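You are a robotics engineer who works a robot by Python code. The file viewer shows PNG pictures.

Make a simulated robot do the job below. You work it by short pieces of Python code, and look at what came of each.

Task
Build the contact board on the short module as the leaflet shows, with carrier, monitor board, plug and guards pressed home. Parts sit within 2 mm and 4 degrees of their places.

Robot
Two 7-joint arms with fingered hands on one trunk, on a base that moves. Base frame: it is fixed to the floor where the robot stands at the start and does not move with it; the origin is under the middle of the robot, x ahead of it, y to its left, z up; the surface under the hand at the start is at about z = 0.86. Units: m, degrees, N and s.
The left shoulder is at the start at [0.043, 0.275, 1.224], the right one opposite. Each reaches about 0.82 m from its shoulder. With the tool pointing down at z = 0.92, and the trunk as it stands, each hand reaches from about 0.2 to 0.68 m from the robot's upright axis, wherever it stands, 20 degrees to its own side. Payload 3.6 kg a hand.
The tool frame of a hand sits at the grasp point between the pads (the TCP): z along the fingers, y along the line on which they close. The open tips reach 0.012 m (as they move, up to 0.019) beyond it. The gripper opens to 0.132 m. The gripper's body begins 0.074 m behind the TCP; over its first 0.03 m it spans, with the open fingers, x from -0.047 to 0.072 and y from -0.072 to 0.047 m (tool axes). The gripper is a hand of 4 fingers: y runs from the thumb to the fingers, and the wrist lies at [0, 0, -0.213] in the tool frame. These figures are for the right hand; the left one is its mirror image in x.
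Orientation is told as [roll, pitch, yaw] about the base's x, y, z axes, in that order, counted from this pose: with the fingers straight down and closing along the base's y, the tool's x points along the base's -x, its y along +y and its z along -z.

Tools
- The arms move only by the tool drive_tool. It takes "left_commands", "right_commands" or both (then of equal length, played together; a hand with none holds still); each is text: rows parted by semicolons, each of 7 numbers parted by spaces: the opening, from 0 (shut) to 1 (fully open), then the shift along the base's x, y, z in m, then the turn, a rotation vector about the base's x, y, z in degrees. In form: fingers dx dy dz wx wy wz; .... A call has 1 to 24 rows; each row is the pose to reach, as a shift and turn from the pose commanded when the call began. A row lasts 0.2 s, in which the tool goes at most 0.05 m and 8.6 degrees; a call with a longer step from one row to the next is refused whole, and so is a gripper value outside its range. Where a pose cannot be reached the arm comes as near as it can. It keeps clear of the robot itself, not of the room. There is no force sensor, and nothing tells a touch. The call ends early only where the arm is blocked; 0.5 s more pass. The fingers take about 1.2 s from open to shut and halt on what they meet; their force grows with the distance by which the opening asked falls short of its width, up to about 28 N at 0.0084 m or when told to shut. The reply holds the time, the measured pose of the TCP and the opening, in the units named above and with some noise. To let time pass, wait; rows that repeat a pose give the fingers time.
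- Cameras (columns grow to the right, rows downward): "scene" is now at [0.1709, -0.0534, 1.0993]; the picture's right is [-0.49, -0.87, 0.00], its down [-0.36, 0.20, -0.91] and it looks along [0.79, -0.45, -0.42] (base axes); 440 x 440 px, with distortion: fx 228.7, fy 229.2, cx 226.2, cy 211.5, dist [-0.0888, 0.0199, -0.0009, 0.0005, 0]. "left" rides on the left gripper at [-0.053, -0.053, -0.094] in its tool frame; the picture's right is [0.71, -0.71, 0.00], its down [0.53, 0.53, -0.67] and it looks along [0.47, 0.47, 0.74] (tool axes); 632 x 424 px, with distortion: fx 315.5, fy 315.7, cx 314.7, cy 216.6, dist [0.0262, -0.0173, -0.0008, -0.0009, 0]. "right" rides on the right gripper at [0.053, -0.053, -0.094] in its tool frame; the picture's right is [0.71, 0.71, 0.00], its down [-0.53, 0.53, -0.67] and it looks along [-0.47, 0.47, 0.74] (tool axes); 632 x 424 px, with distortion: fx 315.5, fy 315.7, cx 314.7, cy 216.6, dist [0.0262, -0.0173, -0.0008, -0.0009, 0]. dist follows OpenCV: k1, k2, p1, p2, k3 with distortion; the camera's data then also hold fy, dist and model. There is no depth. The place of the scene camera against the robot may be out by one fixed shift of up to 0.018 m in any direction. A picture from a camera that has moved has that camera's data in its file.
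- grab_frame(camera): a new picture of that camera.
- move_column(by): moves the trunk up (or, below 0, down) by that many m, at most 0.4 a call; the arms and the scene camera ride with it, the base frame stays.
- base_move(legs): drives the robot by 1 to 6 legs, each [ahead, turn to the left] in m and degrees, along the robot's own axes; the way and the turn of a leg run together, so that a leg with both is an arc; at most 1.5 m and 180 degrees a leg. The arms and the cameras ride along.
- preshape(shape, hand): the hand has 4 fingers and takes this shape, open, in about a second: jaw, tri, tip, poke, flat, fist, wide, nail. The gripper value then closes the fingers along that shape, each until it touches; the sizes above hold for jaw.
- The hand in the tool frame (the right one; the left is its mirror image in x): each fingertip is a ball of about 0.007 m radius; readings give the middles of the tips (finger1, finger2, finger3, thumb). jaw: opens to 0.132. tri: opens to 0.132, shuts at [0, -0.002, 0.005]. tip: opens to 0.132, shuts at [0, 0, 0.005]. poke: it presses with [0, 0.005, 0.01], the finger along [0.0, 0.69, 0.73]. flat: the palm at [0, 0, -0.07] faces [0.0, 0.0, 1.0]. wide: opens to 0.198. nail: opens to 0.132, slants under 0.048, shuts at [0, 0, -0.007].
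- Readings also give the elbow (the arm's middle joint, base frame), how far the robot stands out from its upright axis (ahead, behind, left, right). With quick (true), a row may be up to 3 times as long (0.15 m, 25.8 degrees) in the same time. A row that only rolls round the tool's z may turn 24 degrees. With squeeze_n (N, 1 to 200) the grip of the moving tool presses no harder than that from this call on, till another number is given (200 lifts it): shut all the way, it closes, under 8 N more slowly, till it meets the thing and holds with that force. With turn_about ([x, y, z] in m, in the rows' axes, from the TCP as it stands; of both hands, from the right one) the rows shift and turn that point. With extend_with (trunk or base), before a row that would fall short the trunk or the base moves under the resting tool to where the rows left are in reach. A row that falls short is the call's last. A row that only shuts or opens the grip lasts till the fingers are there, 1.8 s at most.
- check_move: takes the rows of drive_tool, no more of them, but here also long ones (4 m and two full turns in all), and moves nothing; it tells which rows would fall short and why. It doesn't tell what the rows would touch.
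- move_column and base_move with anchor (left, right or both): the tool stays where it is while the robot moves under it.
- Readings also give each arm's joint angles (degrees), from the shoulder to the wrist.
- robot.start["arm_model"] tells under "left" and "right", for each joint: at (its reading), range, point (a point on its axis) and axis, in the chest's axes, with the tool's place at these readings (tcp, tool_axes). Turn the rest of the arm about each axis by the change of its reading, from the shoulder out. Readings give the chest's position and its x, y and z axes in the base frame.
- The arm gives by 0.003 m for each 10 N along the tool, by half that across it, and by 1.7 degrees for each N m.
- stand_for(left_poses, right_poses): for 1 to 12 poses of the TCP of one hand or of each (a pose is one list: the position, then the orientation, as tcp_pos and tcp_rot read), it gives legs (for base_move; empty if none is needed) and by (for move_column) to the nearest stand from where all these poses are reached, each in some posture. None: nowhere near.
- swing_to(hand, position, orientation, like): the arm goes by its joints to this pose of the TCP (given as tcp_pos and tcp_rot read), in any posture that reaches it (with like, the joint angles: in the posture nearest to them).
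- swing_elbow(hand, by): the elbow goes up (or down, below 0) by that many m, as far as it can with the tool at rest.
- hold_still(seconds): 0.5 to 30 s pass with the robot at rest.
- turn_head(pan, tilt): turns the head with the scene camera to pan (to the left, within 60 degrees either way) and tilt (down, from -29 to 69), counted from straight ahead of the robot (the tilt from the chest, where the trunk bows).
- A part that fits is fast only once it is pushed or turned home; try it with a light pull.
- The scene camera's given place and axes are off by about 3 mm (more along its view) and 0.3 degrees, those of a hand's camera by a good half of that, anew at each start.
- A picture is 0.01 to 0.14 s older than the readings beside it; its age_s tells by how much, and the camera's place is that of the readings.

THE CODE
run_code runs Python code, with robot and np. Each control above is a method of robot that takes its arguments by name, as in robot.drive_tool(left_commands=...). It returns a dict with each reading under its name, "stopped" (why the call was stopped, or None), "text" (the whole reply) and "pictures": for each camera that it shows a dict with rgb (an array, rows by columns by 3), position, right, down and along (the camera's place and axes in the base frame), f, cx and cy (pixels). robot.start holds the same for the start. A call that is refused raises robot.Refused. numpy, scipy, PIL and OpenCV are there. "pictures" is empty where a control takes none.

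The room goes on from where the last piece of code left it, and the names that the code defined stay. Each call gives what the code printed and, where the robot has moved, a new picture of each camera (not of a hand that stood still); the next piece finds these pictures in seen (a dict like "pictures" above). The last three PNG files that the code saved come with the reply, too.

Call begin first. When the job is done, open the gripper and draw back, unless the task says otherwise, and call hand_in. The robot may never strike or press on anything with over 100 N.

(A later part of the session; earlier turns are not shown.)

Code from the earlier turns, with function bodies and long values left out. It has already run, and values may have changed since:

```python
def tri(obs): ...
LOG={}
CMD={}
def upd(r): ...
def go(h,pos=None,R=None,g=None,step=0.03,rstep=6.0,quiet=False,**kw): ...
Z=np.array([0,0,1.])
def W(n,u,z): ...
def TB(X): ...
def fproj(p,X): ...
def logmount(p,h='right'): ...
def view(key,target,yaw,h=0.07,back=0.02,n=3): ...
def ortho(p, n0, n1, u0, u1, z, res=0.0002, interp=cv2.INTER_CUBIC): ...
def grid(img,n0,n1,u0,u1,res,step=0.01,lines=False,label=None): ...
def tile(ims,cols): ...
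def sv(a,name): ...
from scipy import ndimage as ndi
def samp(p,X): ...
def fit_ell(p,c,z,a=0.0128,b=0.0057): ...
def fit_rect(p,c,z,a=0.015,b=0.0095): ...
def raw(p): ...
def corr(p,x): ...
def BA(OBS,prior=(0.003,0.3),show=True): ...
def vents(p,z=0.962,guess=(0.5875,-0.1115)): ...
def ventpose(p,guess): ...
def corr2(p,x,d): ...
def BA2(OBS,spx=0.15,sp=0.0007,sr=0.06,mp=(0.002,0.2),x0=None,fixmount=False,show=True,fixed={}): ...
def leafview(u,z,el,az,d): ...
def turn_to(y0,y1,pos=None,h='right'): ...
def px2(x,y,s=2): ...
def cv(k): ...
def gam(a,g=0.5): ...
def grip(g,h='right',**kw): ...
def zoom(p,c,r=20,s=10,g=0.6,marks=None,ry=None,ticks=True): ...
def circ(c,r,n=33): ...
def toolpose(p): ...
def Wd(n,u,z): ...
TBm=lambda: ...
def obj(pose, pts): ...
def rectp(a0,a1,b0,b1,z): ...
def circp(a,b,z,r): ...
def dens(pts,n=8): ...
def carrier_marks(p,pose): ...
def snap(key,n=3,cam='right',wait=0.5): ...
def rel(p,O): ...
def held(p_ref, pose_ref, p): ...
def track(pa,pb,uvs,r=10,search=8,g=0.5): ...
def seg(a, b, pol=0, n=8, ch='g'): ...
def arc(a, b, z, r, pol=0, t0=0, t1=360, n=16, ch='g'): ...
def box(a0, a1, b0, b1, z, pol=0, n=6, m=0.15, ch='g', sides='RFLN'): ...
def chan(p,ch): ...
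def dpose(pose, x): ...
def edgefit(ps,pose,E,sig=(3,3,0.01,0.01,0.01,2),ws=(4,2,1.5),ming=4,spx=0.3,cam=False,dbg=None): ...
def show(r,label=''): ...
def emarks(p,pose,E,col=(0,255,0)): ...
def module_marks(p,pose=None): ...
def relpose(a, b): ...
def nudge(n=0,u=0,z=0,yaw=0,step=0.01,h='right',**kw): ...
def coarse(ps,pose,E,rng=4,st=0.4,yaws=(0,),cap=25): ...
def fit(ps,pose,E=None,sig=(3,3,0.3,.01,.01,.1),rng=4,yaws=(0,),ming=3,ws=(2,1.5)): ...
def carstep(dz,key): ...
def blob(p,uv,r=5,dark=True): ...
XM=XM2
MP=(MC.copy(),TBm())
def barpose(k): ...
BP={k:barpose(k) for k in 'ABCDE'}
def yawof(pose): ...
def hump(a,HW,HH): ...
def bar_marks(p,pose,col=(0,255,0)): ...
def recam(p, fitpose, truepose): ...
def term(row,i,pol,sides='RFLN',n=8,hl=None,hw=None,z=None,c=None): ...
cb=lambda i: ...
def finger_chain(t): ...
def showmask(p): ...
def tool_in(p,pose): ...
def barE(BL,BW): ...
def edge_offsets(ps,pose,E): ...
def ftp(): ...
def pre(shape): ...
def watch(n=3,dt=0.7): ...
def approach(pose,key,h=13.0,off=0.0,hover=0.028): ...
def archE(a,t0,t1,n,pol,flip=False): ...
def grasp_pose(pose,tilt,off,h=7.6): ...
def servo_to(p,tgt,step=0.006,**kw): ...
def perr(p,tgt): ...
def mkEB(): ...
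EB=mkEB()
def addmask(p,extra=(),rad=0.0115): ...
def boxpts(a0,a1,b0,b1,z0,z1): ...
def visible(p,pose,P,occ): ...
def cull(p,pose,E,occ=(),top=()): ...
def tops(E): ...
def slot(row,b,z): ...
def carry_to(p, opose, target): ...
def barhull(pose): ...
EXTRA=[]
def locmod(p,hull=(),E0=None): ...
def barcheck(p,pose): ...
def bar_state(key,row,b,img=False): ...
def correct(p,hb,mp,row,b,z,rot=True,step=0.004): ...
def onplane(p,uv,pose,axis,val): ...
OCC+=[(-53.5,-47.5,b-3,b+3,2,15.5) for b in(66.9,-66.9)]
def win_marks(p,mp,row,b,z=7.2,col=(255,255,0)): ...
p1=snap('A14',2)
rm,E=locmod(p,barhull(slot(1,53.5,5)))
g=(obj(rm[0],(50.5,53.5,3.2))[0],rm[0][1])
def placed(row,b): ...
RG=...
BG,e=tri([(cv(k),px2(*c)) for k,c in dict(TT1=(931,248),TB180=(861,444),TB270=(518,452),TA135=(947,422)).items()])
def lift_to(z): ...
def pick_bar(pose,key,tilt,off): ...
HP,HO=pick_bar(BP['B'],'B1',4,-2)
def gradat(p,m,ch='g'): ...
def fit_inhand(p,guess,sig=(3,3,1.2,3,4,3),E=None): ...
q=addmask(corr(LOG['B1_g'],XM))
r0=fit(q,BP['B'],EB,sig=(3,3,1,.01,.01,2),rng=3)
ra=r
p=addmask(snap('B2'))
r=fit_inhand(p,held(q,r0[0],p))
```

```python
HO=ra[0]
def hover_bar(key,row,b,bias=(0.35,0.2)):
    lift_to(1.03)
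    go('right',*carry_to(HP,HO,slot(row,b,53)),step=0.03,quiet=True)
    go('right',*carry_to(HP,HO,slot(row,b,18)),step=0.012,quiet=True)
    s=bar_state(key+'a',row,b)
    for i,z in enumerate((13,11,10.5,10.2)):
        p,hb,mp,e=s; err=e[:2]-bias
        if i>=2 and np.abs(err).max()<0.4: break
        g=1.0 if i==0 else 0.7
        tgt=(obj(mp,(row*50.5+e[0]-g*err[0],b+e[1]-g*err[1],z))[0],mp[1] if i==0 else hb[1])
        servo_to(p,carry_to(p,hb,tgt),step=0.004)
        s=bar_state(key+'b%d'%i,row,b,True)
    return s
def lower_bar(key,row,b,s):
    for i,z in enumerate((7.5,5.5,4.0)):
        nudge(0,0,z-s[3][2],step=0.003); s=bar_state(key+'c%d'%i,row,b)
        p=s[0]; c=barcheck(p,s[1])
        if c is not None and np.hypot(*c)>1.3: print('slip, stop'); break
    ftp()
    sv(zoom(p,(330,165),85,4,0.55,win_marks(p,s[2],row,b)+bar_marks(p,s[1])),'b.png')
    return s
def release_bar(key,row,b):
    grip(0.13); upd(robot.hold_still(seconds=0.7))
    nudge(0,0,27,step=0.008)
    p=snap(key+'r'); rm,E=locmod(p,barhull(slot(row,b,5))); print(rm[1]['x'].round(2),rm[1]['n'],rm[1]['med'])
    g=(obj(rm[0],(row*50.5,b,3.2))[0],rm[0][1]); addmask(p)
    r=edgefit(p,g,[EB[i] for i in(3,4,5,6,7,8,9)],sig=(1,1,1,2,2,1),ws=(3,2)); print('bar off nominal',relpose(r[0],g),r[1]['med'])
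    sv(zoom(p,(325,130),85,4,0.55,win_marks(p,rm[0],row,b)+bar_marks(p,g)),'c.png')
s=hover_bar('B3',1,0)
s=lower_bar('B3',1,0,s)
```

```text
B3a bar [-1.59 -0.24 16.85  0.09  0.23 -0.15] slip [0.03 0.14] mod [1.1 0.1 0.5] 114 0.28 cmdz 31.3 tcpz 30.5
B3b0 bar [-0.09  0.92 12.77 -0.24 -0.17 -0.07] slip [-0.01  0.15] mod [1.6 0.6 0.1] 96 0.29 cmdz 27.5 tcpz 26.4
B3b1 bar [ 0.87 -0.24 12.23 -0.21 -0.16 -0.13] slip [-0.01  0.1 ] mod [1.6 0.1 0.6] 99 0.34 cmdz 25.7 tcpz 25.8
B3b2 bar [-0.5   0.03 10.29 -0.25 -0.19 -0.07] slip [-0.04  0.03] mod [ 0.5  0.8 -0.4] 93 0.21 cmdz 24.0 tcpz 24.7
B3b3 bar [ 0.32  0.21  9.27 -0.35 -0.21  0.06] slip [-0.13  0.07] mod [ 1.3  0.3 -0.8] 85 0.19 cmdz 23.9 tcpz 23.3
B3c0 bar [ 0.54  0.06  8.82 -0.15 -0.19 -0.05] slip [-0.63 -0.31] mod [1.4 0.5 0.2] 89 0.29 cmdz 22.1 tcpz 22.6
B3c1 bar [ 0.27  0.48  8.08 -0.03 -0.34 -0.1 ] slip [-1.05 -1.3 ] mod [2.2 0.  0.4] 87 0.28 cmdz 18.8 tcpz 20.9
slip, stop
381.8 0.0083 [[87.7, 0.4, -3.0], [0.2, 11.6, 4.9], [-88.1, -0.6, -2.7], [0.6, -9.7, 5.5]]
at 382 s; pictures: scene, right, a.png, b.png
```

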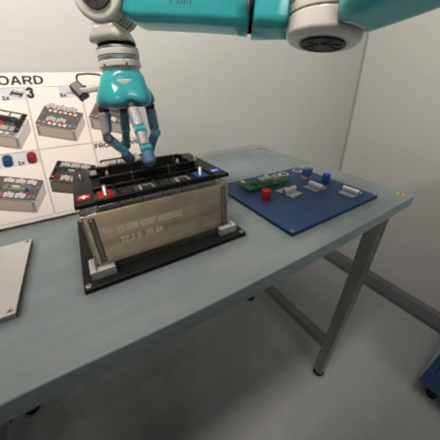

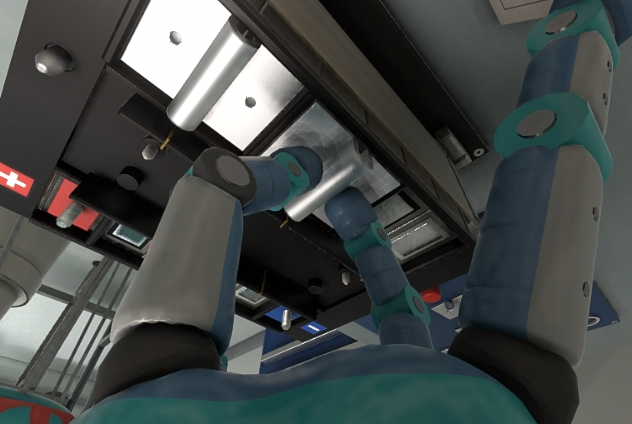

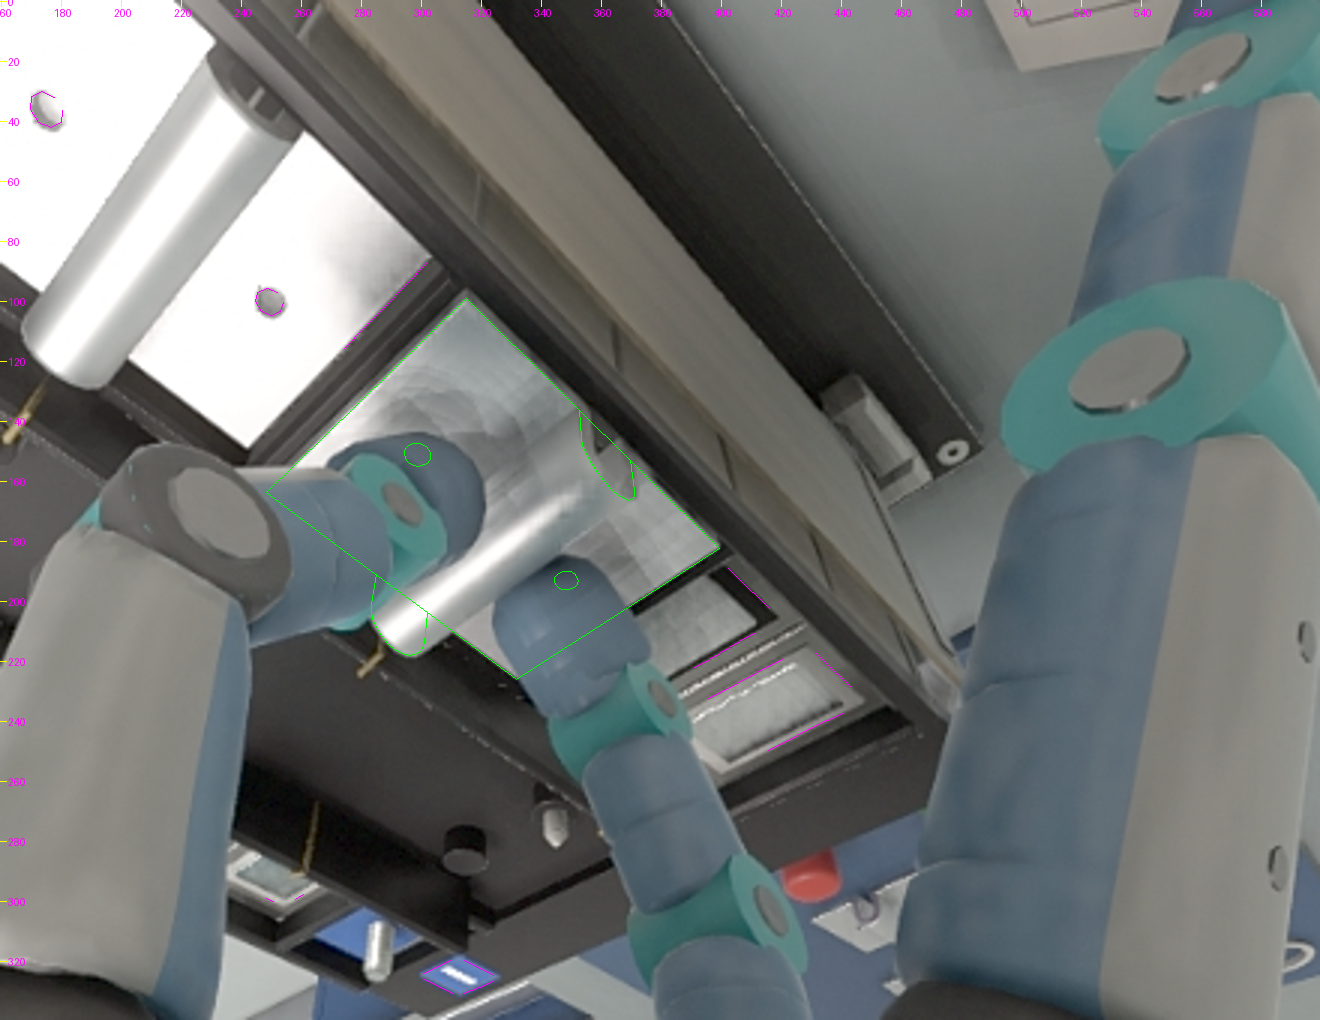

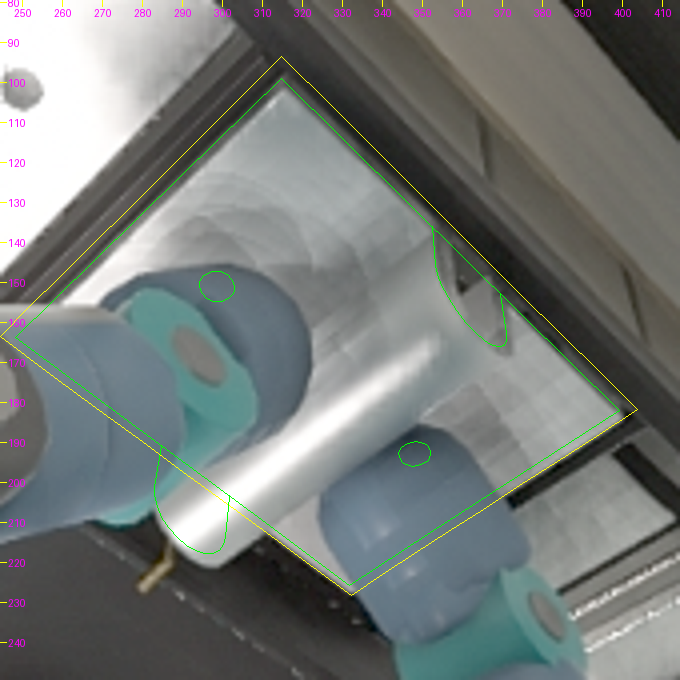

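```python
nudge(0,0,3.7,step=0.003)
def reseat_inhand(p):
    global HP,HO
    addmask(p); hb=held(HP,HO,p)
    E=[EB[3],EB[4],EB[5],EB[9]]; best=None
    for dz in (0,1,2,3):
        r=edgefit(p,dpose(hb,[0,0,dz,0,0,0]),E,sig=(.15,.3,2,.5,1.5,.5),ws=(2.5,2))
        if r and (best is None or r[1]['n']-10*r[1]['med']>best[1]['n']-10*best[1]['med']): best=r
    print('slid by',relpose(best[0],hb),best[1]['n'],round(best[1]['med'],2)); HP,HO=p,best[0]
p=snap('B4'); reseat_inhand(p)
s=bar_state('B4a',1,0); p=s[0]
sv(zoom(p,(330,165),85,6,0.5,win_marks(p,s[2],1,0)+bar_marks(p,s[1])),'b.png')
sv(zoom(p,(330,165),85,6,0.5),'a.png')
```

```text
slid by [-0.03  0.12  1.19  0.44  0.93  0.41] 18 0.07
B4a bar [ 0.37 -0.06  9.68  0.21  0.75  0.39] slip [-0.25  0.01] mod [ 1.4  1.1 -0.2] 88 0.21 cmdz 22.5 tcpz 22.7
at 383 s; pictures: scene, b.png, a.png
```

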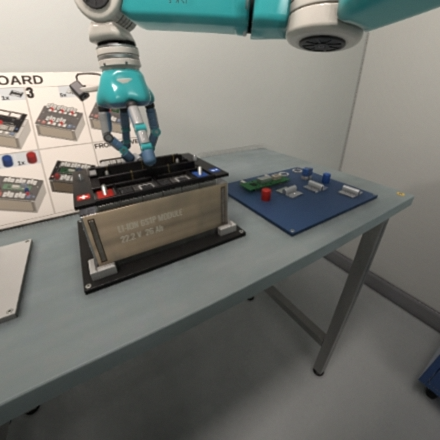

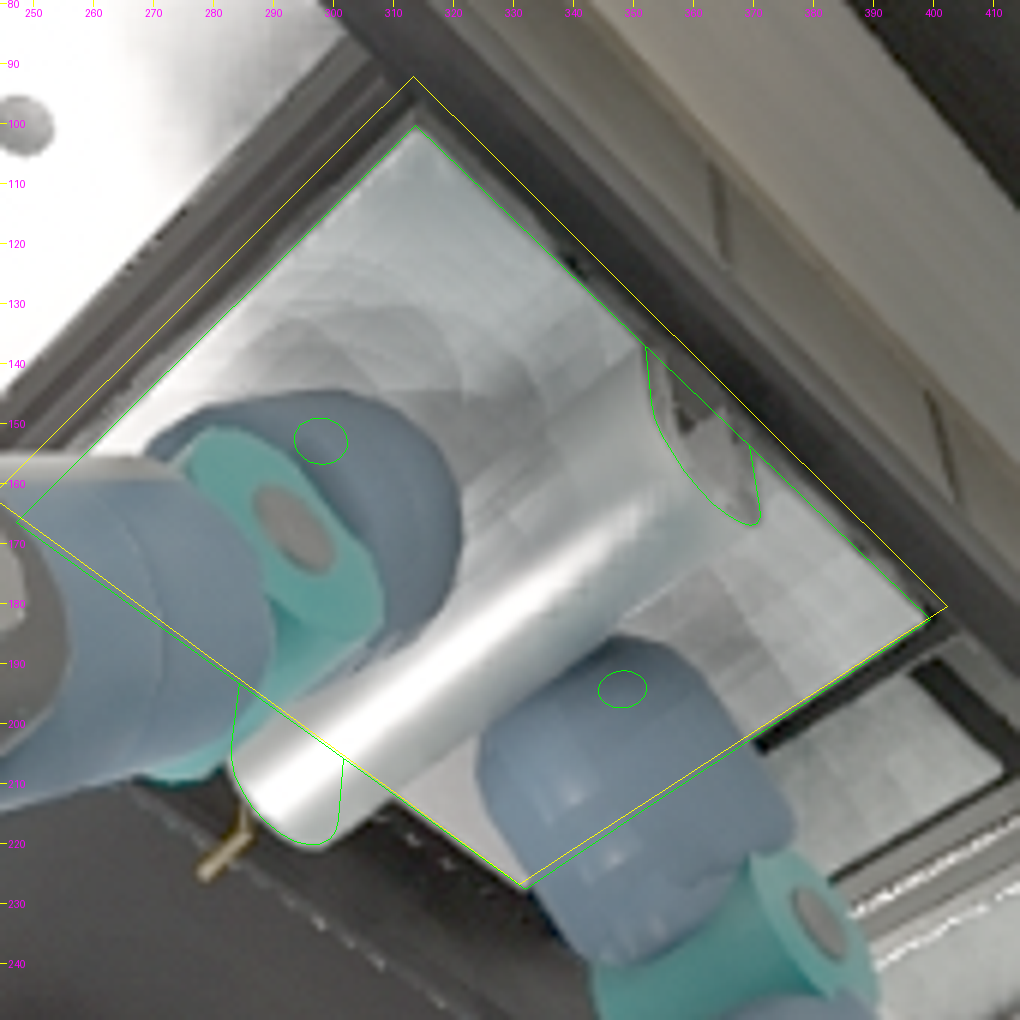

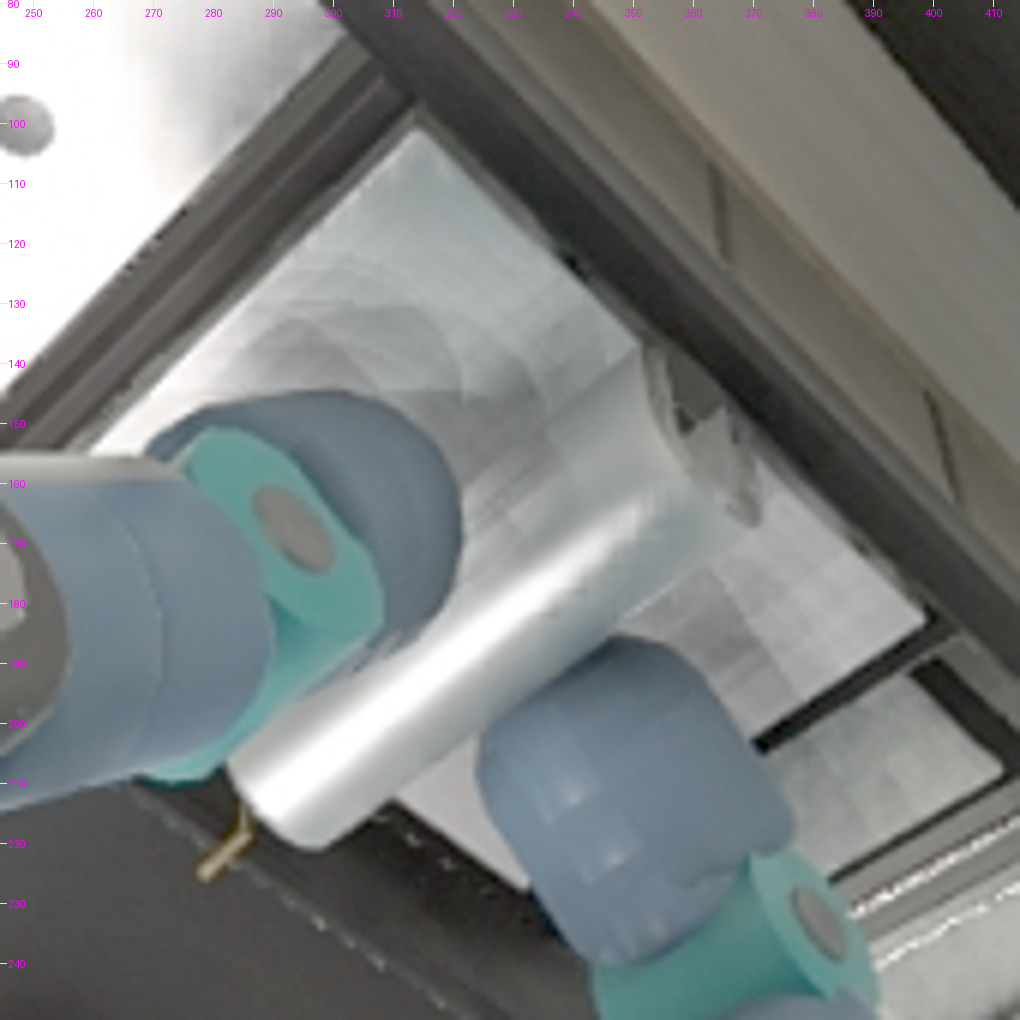

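```python
nudge(-0.4,-0.2,-0.8,step=0.003)
s=bar_state('B4b',1,0)
nudge(0,0,-1.2,step=0.003)
s=bar_state('B4c',1,0)
release_bar('B4',1,0)
```

```text
B4b bar [0.23 0.3  9.29 0.22 0.72 0.35] slip [-0.12 -0.54] mod [ 1.4  1.1 -0.3] 87 0.26 cmdz 21.7 tcpz 22.4
B4c bar [-0.14  0.16  7.3   0.24  0.79  0.24] slip [-0.1  -0.79] mod [0.4 0.4 0.5] 90 0.32 cmdz 20.5 tcpz 20.2
grip 0.13 t 386.5 w 0.0164 [[0.0897, 0.0005, -0.004], [-0.0007, 0.0154, 0.0058], [-0.095, 0.0003, -0.0079], [0.0004, -0.0142, 0.0058]]
[ 1.14  0.45 -0.52 -0.22  0.06  0.07] 123 0.22470830744750037
bar off nominal [ 0.09  0.14  0.48  0.34 -0.08  0.06] 0.10187916336603678
at 389 s; pictures: scene, right, c.png
```

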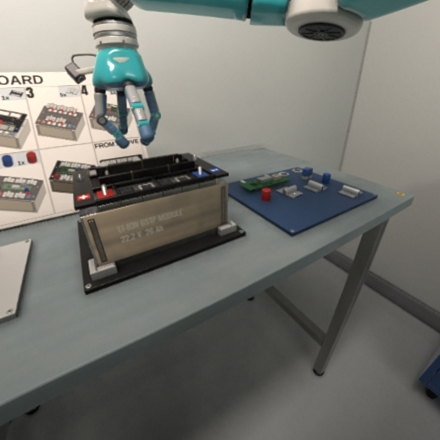

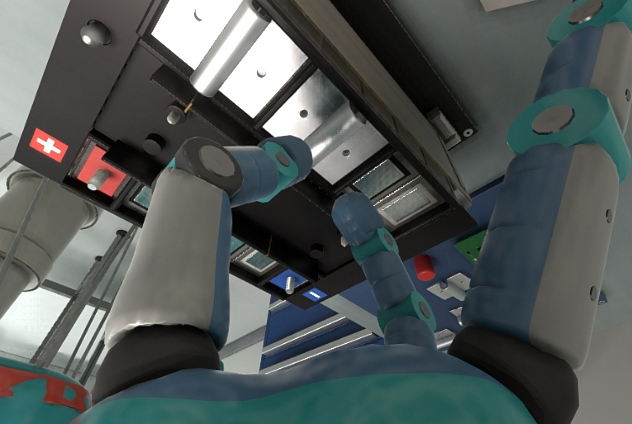

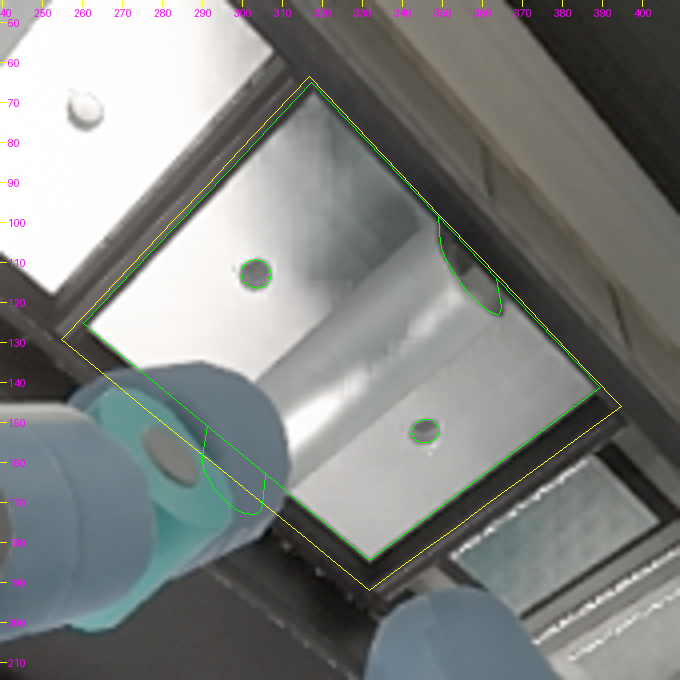

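```python
placed(1,0)
q=corr(LOG['A0'],XM); tp=toolpose(q)
for nm,uv,x in [('f2 distal',(389.5,239.5),7.5),('f2 mid',(422,311),9),('th distal',(279,156),7.5),('th mid',(210,156),9)]:
    print(nm,onplane(q,uv,tp,0,x),onplane(q,uv,tp,0,x+1.5))
print(q['ft'])
```

```text
f2 distal [ 7.5 30.3 -8.2] [  9.   27.4 -11.2]
f2 mid [  9.   37.7 -36.9] [ 10.5  34.4 -39. ]
th distal [  7.5 -25.9 -12.3] [  9.  -26.8 -15.2]
th mid [  9.  -43.8 -35.3] [ 10.5 -44.2 -37.5]
[[ 0.0937 -0.0002 -0.0067]
 [-0.0007  0.0176  0.0056]
 [-0.0916  0.     -0.0058]
 [ 0.0001 -0.0176  0.005 ]]
at 389 s; pictures: none, as the robot has not moved
```

```python
lift_to(1.035)
HP,HO=pick_bar(BP['E'],'E1',4,-2)
```

```text
grip 0.14 t 390.2 w 0.0178 [[0.0918, 0.0006, -0.0055], [-0.0002, 0.0162, 0.0056], [-0.0963, -0.0007, -0.0086], [0.0005, -0.0157, 0.0054]]
 x [-0.75  0.45  0.99  0.    0.    0.22] n 71 med 0.11 {0: (-0.1, 8), 1: (0.03, 8), 2: (-0.1, 9), 3: (0.04, 8), 5: (0.01, 4), 6: (0.21, 10), 7: (-0.0, 10), 8: (0.2, 7), 9: (-0.3, 7)}
err [-0.07 -1.53  0.74 -0.12 -0.22  0.14]
err [ 0.02  0.61  1.13 -0.13 -0.26  0.13]
grip 0.0 t 398.9 w 0.0083 [[0.0931, 0.0001, -0.007], [0.0008, 0.0108, 0.0048], [-0.0921, 0.0, -0.0043], [0.0, -0.0099, 0.0051]]
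400.4 0.0078 [[86.5, 0.3, -2.7], [0.8, 10.8, 4.8], [-88.1, 0.2, -3.6], [0.0, -9.9, 5.1]]
in hand x [-0.08 -0.46  0.46 -0.07  0.71  0.45] n 48 med 0.09 {0: (-0.07, 8), 1: (0.01, 8), 2: (0.03, 7), 3: (0.03, 5), 5: (-0.02, 6), 6: (1.15, 1), 8: (0.09, 6), 9: (0.07, 7)}
401.8 0.0078 [[86.5, 0.3, -2.7], [0.8, 10.8, 4.8], [-88.1, 0.2, -3.6], [0.0, -9.9, 5.1]]
at 402 s; pictures: scene, right, a.png
```

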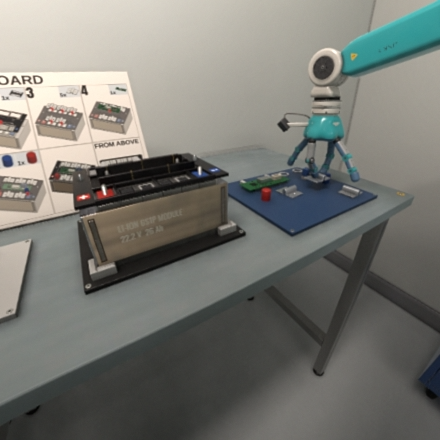

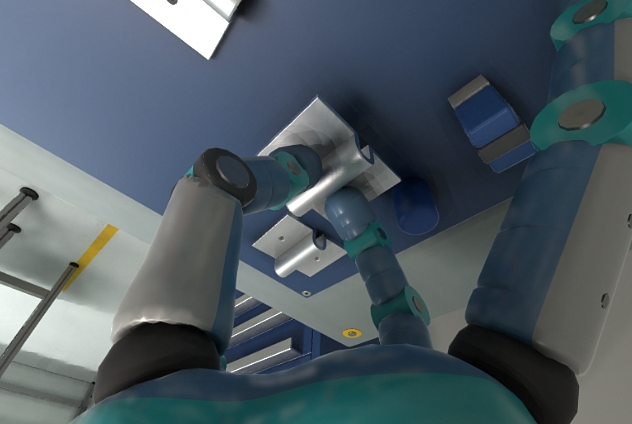

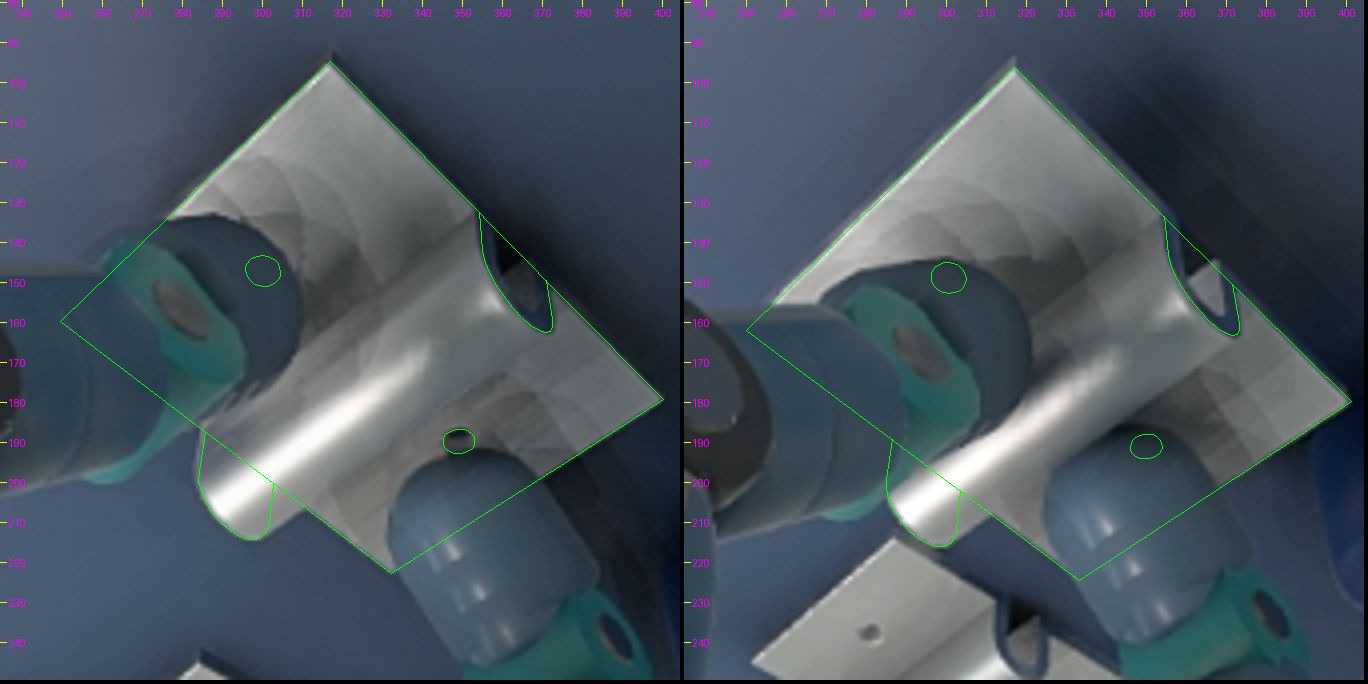

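```python
def hover_bar(key,row,b,bias=(0.0,0.2)):
    lift_to(1.03)
    go('right',*carry_to(HP,HO,slot(row,b,53)),step=0.03,quiet=True)
    go('right',*carry_to(HP,HO,slot(row,b,18)),step=0.012,quiet=True)
    s=bar_state(key+'a',row,b)
    for i,z in enumerate((13,11.3,11,10.8,10.6)):
        p,hb,mp,e=s; err=e[:2]-bias
        if i>=2 and np.abs(err).max()<0.3: break
        g=1.0 if i==0 else 0.5
        tgt=(obj(mp,(row*50.5+e[0]-g*err[0],b+e[1]-g*err[1],z))[0],mp[1] if i==0 else hb[1])
        servo_to(p,carry_to(p,hb,tgt),step=0.004)
        s=bar_state(key+'b%d'%i,row,b,True)
    return s
s=hover_bar('E3',1,-53.5)
```

```text
E3a bar [-2.92 -0.29 17.92 -0.03  0.01 -0.39] slip [-0.42 -0.74] mod [ 1.2  0.  -0.1] 82 0.31 cmdz 31.8 tcpz 32.4
E3b0 bar [ 0.5   0.81 12.86 -0.1   0.11  0.65] slip [-0.43 -0.81] mod [ 1.3  0.4 -0.4] 61 0.29 cmdz 26.9 tcpz 29.3
E3b1 bar [ 0.51  0.11 11.83 -0.11  0.18  0.16] slip [-0.39 -0.78] mod [ 1.2 -0.9 -0.3] 73 0.36 cmdz 25.4 tcpz 26.2
E3b2 bar [-0.04 -0.01 10.99 -0.13  0.1   0.18] slip [-0.27 -0.31] mod [ 0.1 -0.6 -0.6] 79 0.44 cmdz 24.5 tcpz 24.0
at 411 s; pictures: scene, right, a.png
```

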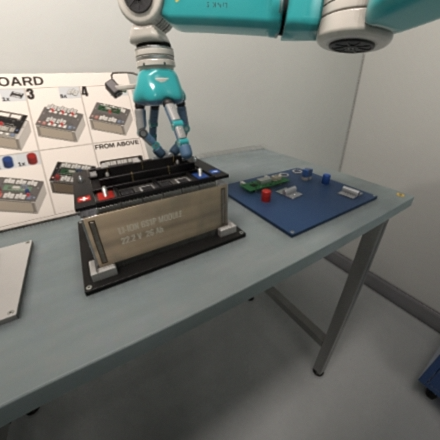

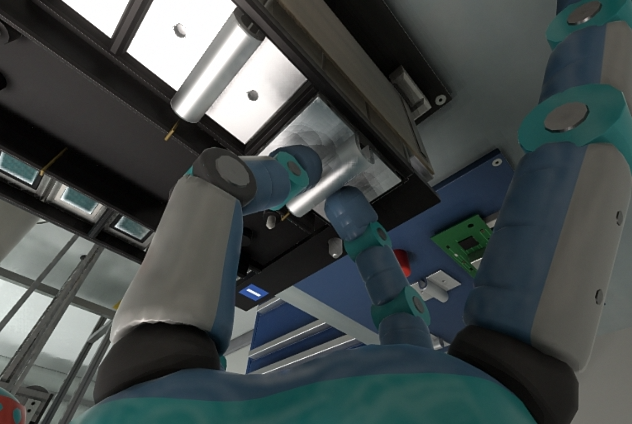

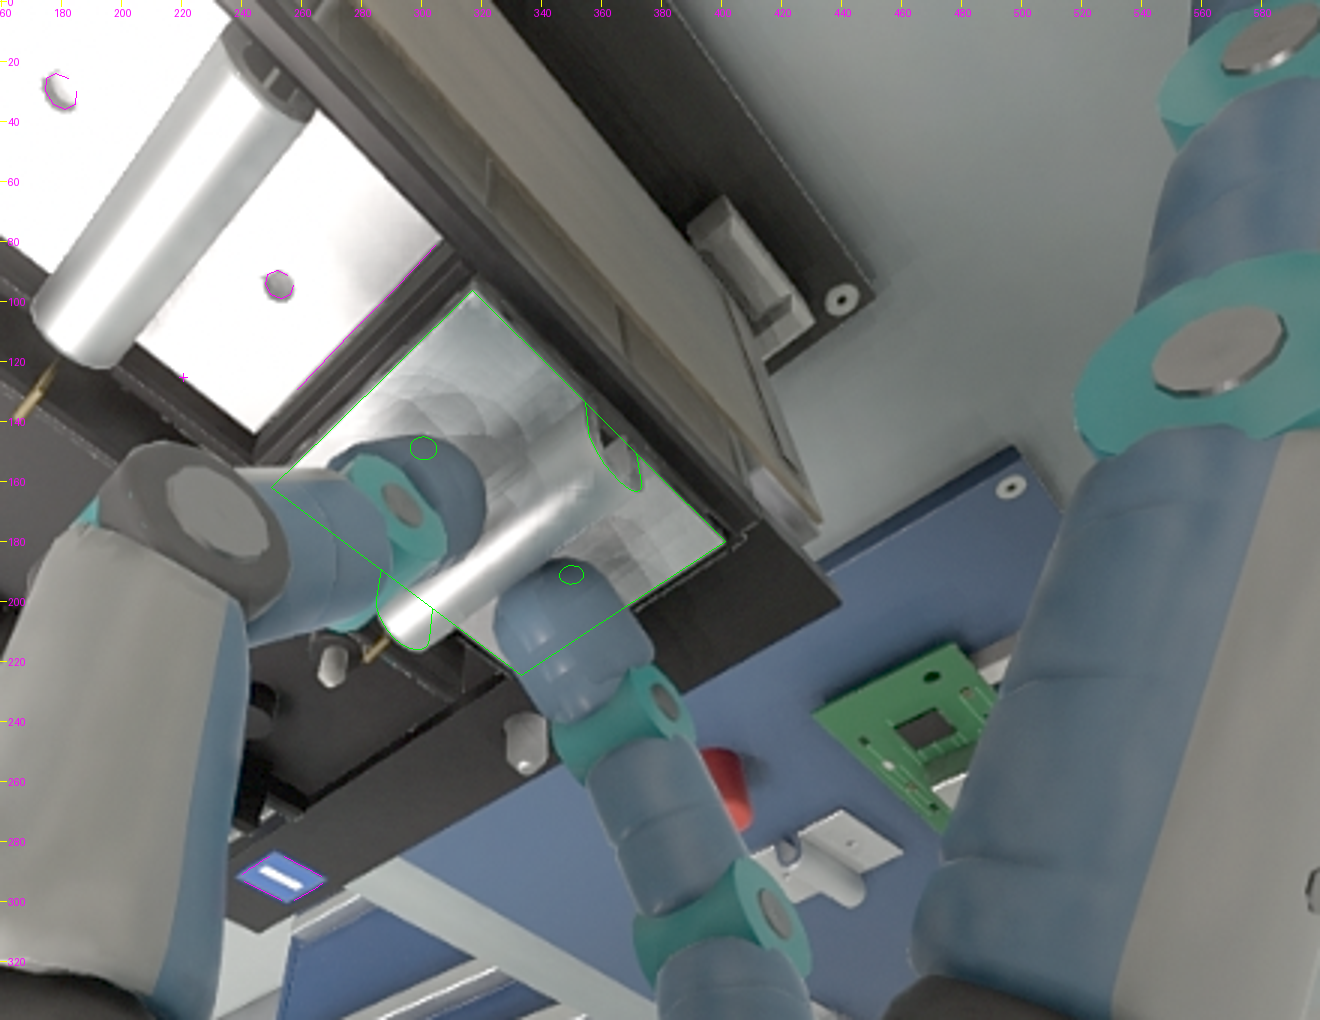

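```python
def lower_bar(key,row,b,s,steps=(1.8,1.5,1.5,1.5,1.2),bias=(0,0.2)):
    ref=s[0]; TPb=[(297,212),(318,213),(372,164)]
    for i,dz in enumerate(steps):
        err=s[3][:2]-bias
        nudge(-0.4*err[0],-0.4*err[1],-dz,step=0.003); s=bar_state(key+'c%d'%i,row,b)
        p=s[0]; c=barcheck(p,s[1])
        if c is not None and np.hypot(*c)>1.4: print('slip, stop'); break
        if s[3][2]<4.0: break
    ftp()
    sv(zoom(p,(330,165),85,4,0.55,win_marks(p,s[2],row,b)+bar_marks(p,s[1])),'b.png')
    return s
s=lower_bar('E3',1,-53.5,s)
```

```text
E3c0 bar [ 0.85  0.92 10.37  0.    0.36  0.35] slip [-0.21 -0.08] mod [-0.1  0.8 -0.9] 60 0.32 cmdz 22.7 tcpz 23.6
E3c1 bar [ 0.26  0.09  8.27 -0.18  0.07  0.22] slip [0.66 1.49] mod [-0.5 -0.1  0.1] 69 0.53 cmdz 21.2 tcpz 22.7
slip, stop
413.8 0.0084 [[87.5, 0.0, -3.2], [0.3, 11.8, 5.1], [-88.1, 0.2, -3.6], [-0.2, -10.0, 4.6]]
at 414 s; pictures: scene, right, b.png
```

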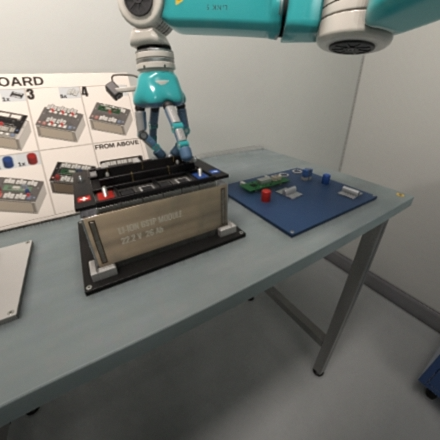

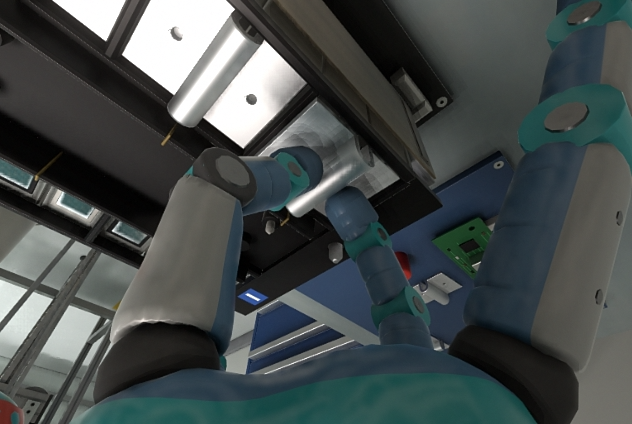

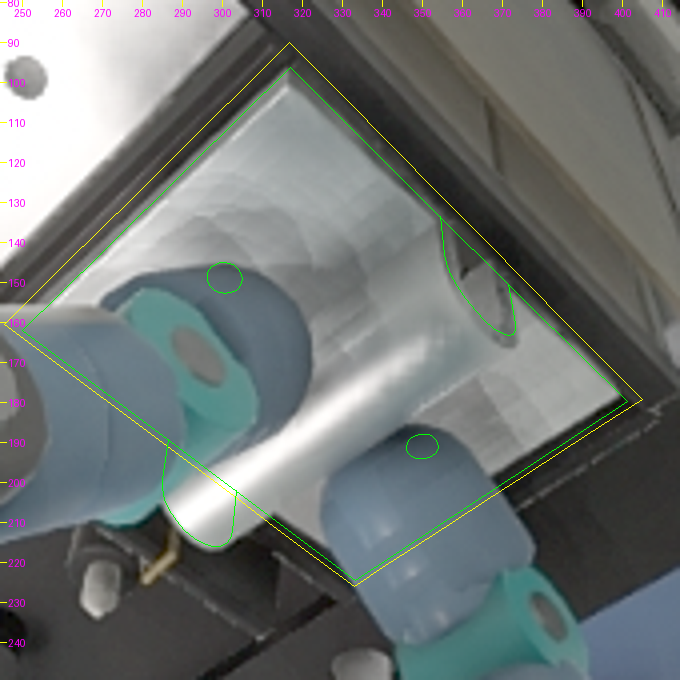

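```python
nudge(-0.6,-0.7,0,step=0.003); s=bar_state('E3d',1,-53.5); pa=s[0]; sa=s
nudge(0,0,-1.5,step=0.003); s=bar_state('E3e',1,-53.5); p=s[0]
sv(tile([zoom(pa,(330,165),85,4,0.55,win_marks(pa,sa[2],1,-53.5)+bar_marks(pa,sa[1])),zoom(p,(330,165),85,4,0.55,win_marks(p,s[2],1,-53.5)+bar_marks(p,s[1]))],2),'b.png')
```

```text
E3d bar [ 0.57 -0.94  8.43 -0.08  0.34  0.27] slip [0.12 1.06] mod [ 0.1 -0.8 -0.5] 71 0.38 cmdz 21.2 tcpz 22.2
E3e bar [ 0.88 -0.38  6.87 -0.06  0.3   0.36] slip [-0.11  0.5 ] mod [ 0.6  0.  -1. ] 57 0.36 cmdz 19.7 tcpz 18.5
at 416 s; pictures: scene, b.png
```

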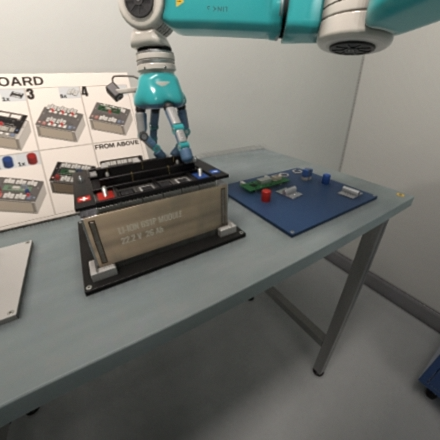

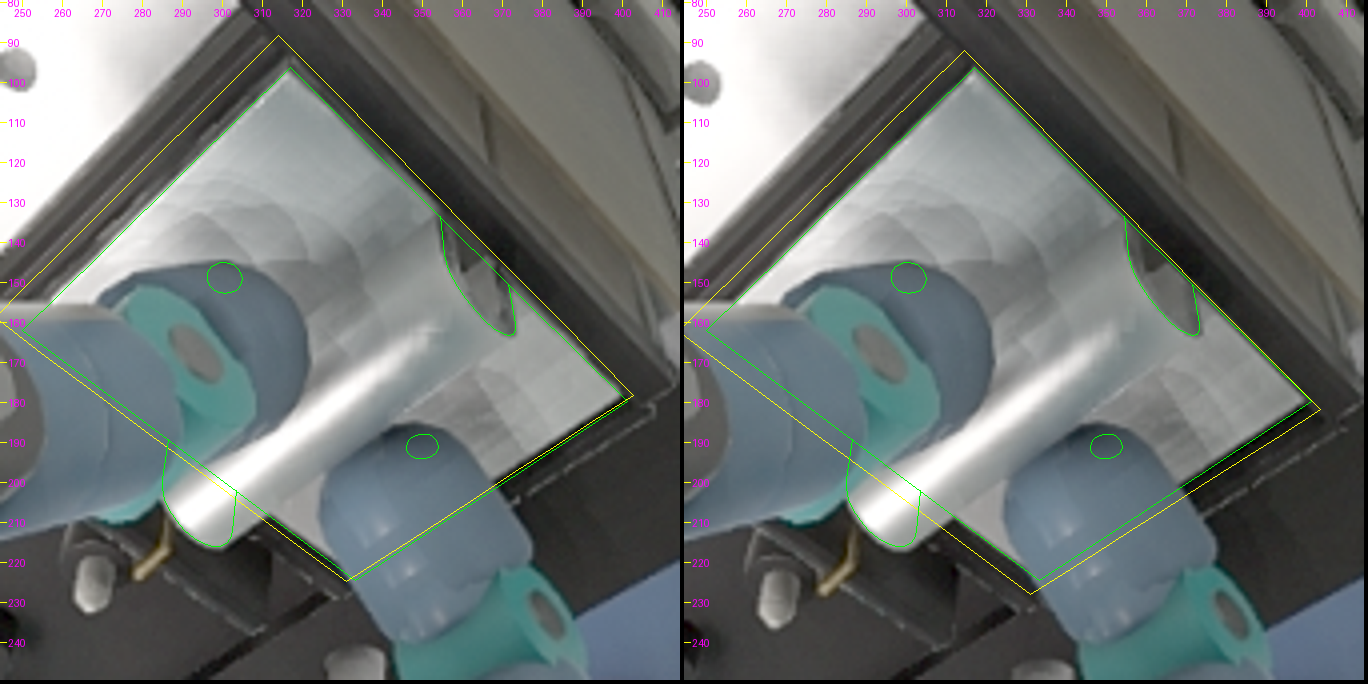

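```python
nudge(0,0,-1.6,step=0.003); s=bar_state('E3f',1,-53.5)
nudge(0,0,-1.4,step=0.003); s=bar_state('E3g',1,-53.5)
release_bar('E3',1,-53.5)
```

```text
E3f bar [-0.01 -0.7   4.13 -0.09  0.2   0.2 ] slip [-0.2   0.71] mod [ 1.3 -0.3 -0.3] 63 0.5 cmdz 18.1 tcpz 20.0
E3g bar [-0.81 -0.85  2.69 -0.17  0.2   0.21] slip [-0.16 -0.07] mod [ 1.1 -0.4 -0.4] 59 0.48 cmdz 16.7 tcpz 18.9
grip 0.13 t 419.3 w 0.0165 [[0.095, -0.0004, -0.0087], [0.0, 0.0158, 0.0046], [-0.0954, -0.0002, -0.0076], [-0.0001, -0.0153, 0.0056]]
[ 0.18  0.22 -0.29 -0.05  0.09  0.38] 79 0.34217324412722194
bar off nominal [-0.26 -0.08  0.62  0.31 -0.16  0.06] 0.13058865917212897
at 422 s; pictures: scene, right, c.png
```

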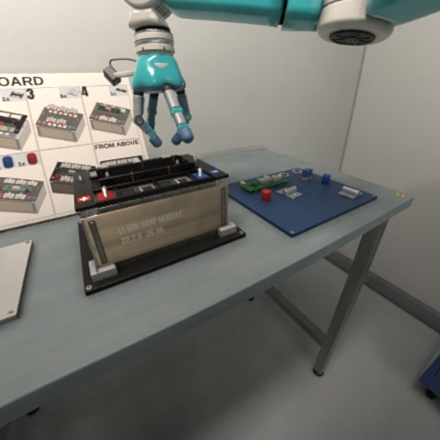

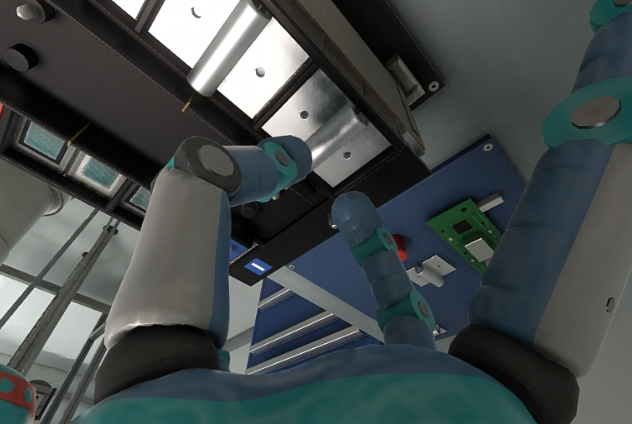

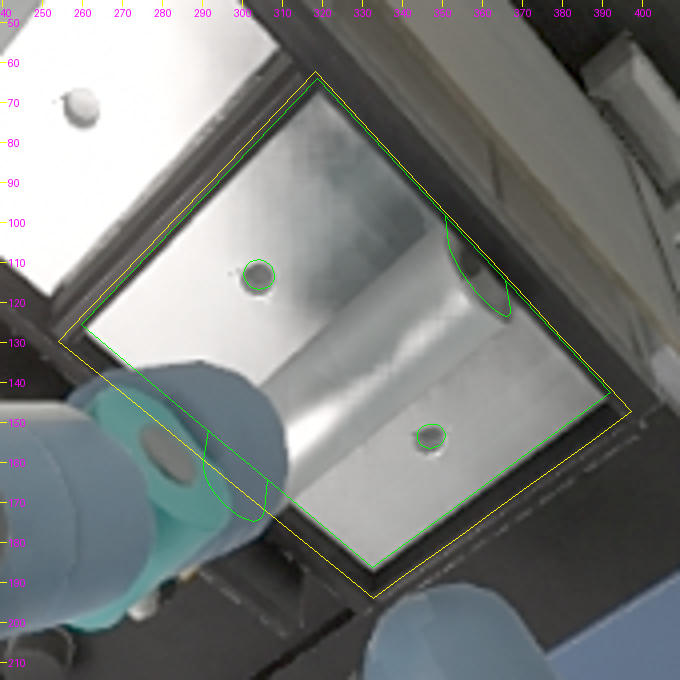

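```python
placed(1,-53.5)
lift_to(1.035)
HP,HO=pick_bar(BP['C'],'C1',-7,1.5)
```

```text
grip 0.14 t 422.7 w 0.0174 [[0.095, -0.0004, -0.0087], [0.0, 0.0158, 0.0046], [-0.0954, -0.0002, -0.0076], [-0.0003, -0.0158, 0.0048]]
 x [ 0.13  0.15  0.55 -0.    0.   -0.1 ] n 62 med 0.09 {0: (-0.08, 8), 1: (-0.08, 8), 2: (0.12, 7), 3: (-0.1, 7), 5: (-0.01, 6), 6: (0.87, 2), 7: (-0.05, 10), 8: (0.12, 7), 9: (-0.11, 7)}
err [ 0.74 -0.35  0.78 -0.03 -0.3  -0.14]
err [-0.47  0.07  0.37  0.16  0.06  0.17]
grip 0.0 t 432.3 w 0.0075 [[0.0926, -0.0008, -0.0062], [0.0, 0.0112, 0.0043], [-0.0923, 0.0, -0.0062], [0.0005, -0.0112, 0.006]]
433.8 0.0076 [[92.0, 0.2, -4.6], [0.0, 11.2, 4.3], [-87.5, -0.6, -1.8], [-0.1, -10.1, 4.6]]
in hand x [-0.06 -0.63  0.63 -1.59  0.08 -0.02] n 45 med 0.11 {0: (-0.11, 8), 1: (-0.01, 8), 2: (0.04, 6), 3: (0.05, 5), 5: (0.06, 6), 8: (0.03, 5), 9: (0.06, 7)}
435.3 0.0076 [[92.0, 0.2, -4.6], [0.0, 11.2, 4.3], [-87.5, -0.6, -1.8], [-0.2, -11.0, 5.2]]
at 435 s; pictures: scene, right, a.png
```

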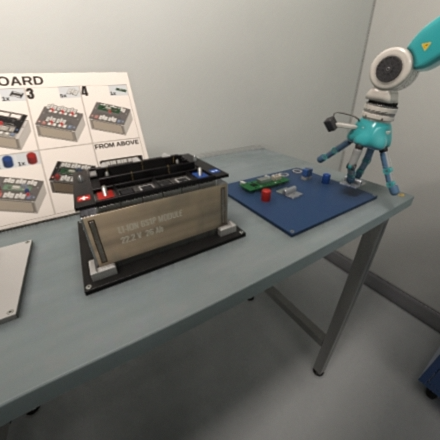

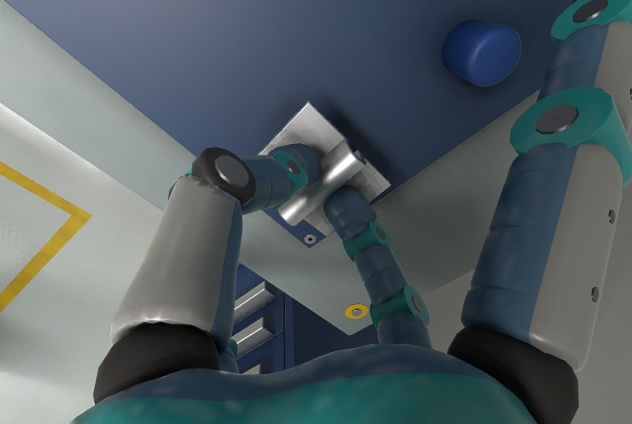

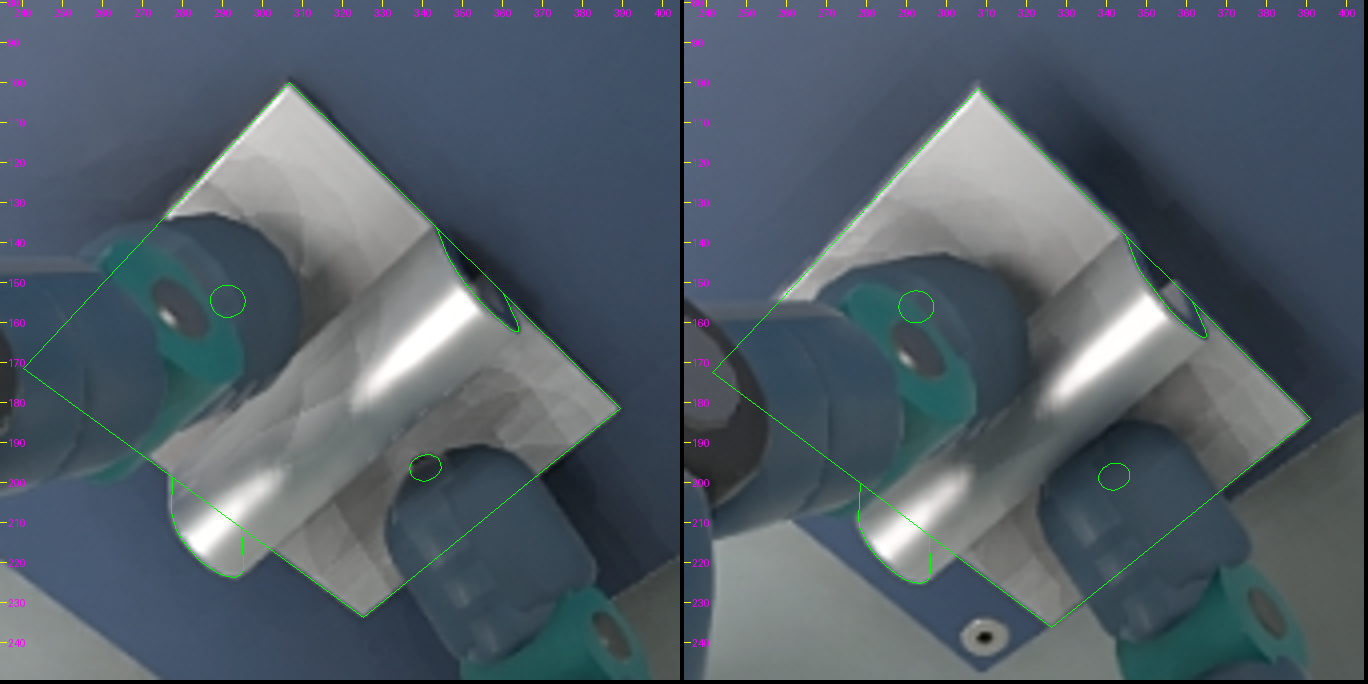

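```python
ks=['M135','M45','M225','MT1','MT2','M0','M270','M180','M90']
for i,ch in((0,'r'),(5,'b')):
    for z in (2,2.5,3,3.5):
        E=box(-50.5-14.9,-50.5+14.9,cb(i)-9.5,cb(i)+9.5,z,1,n=8,ch=ch)
        r,o=edge_offsets([(cv(k),E) for k in ks],MP,None); print(ch,z,r[1]['x'][:2].round(2),round(r[1]['med'],2),o)
ETERM2=box(-50.5-14.9,-50.5+14.9,cb(0)-9.5,cb(0)+9.5,2.6,1,n=6,ch='r')+box(-50.5-14.9,-50.5+14.9,cb(5)-9.5,cb(5)+9.5,2.6,1,n=6,ch='b')
s=hover_bar('C3',-1,26.75,bias=(0,0))
```

```text
r 2 [-0.17  0.04] 0.28 {0: 0.01, 1: -0.1, 2: -0.08, 3: -0.26}
r 2.5 [-0.08  0.02] 0.2 {0: -0.07, 1: -0.14, 2: -0.18, 3: -0.21}
r 3 [-0.12 -0.07] 0.3 {0: -0.15, 1: -0.17, 2: -0.09, 3: -0.19}
r 3.5 [-0.12 -0.08] 0.31 {0: -0.29, 1: -0.13, 2: -0.06, 3: -0.1}
b 2 [-0.25 -0.04] 0.28 {0: -0.6, 1: -0.13, 2: -0.07, 3: -0.25}
b 2.5 [-0.25  0.07] 0.3 {0: -0.44, 1: -0.16, 2: -0.22, 3: -0.25}
b 3 [-0.17  0.05] 0.3 {0: -0.22, 1: -0.1, 2: -0.39, 3: -0.27}
b 3.5 [-0.07  0.02] 0.3 {0: -0.07, 1: -0.08, 2: -0.53, 3: -0.16}
C3a bar [-0.44  1.16 19.84  0.17  0.19  0.01] slip [1.22 1.42] mod [-0.7  0.3 -0.8] 49 0.18 cmdz 30.9 tcpz 33.4
C3b0 bar [ 0.5  -1.01 11.93 -0.09 -0.16 -0.16] slip [0.9  1.05] mod [ 0.6  0.4 -0. ] 43 0.21 cmdz 24.1 tcpz 25.7
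C3b1 bar [-0.63 -0.01 12.05 -0.1  -0.15 -0.09] slip [ 0.15 -0.08] mod [ 0.2 -0.   0.3] 45 0.22 cmdz 23.4 tcpz 26.0
C3b2 bar [-0.45  0.67 11.09 -0.04 -0.13 -0.07] slip [0.92 1.33] mod [ 0.5 -0.5 -0.1] 50 0.19 cmdz 22.4 tcpz 24.8
C3b3 bar [ 0.01 -1.19  9.13 -0.08 -0.15  0.07] slip [0.89 1.05] mod [ 0.8  0.5 -0. ] 37 0.12 cmdz 22.1 tcpz 23.7
C3b4 bar [-0.13 -0.23 11.41 -0.09 -0.19  0.02] slip [0.93 1.67] mod [ 0.   0.7 -0.8] 50 0.22 cmdz 23.6 tcpz 25.2
at 448 s; pictures: scene, right, a.png
```

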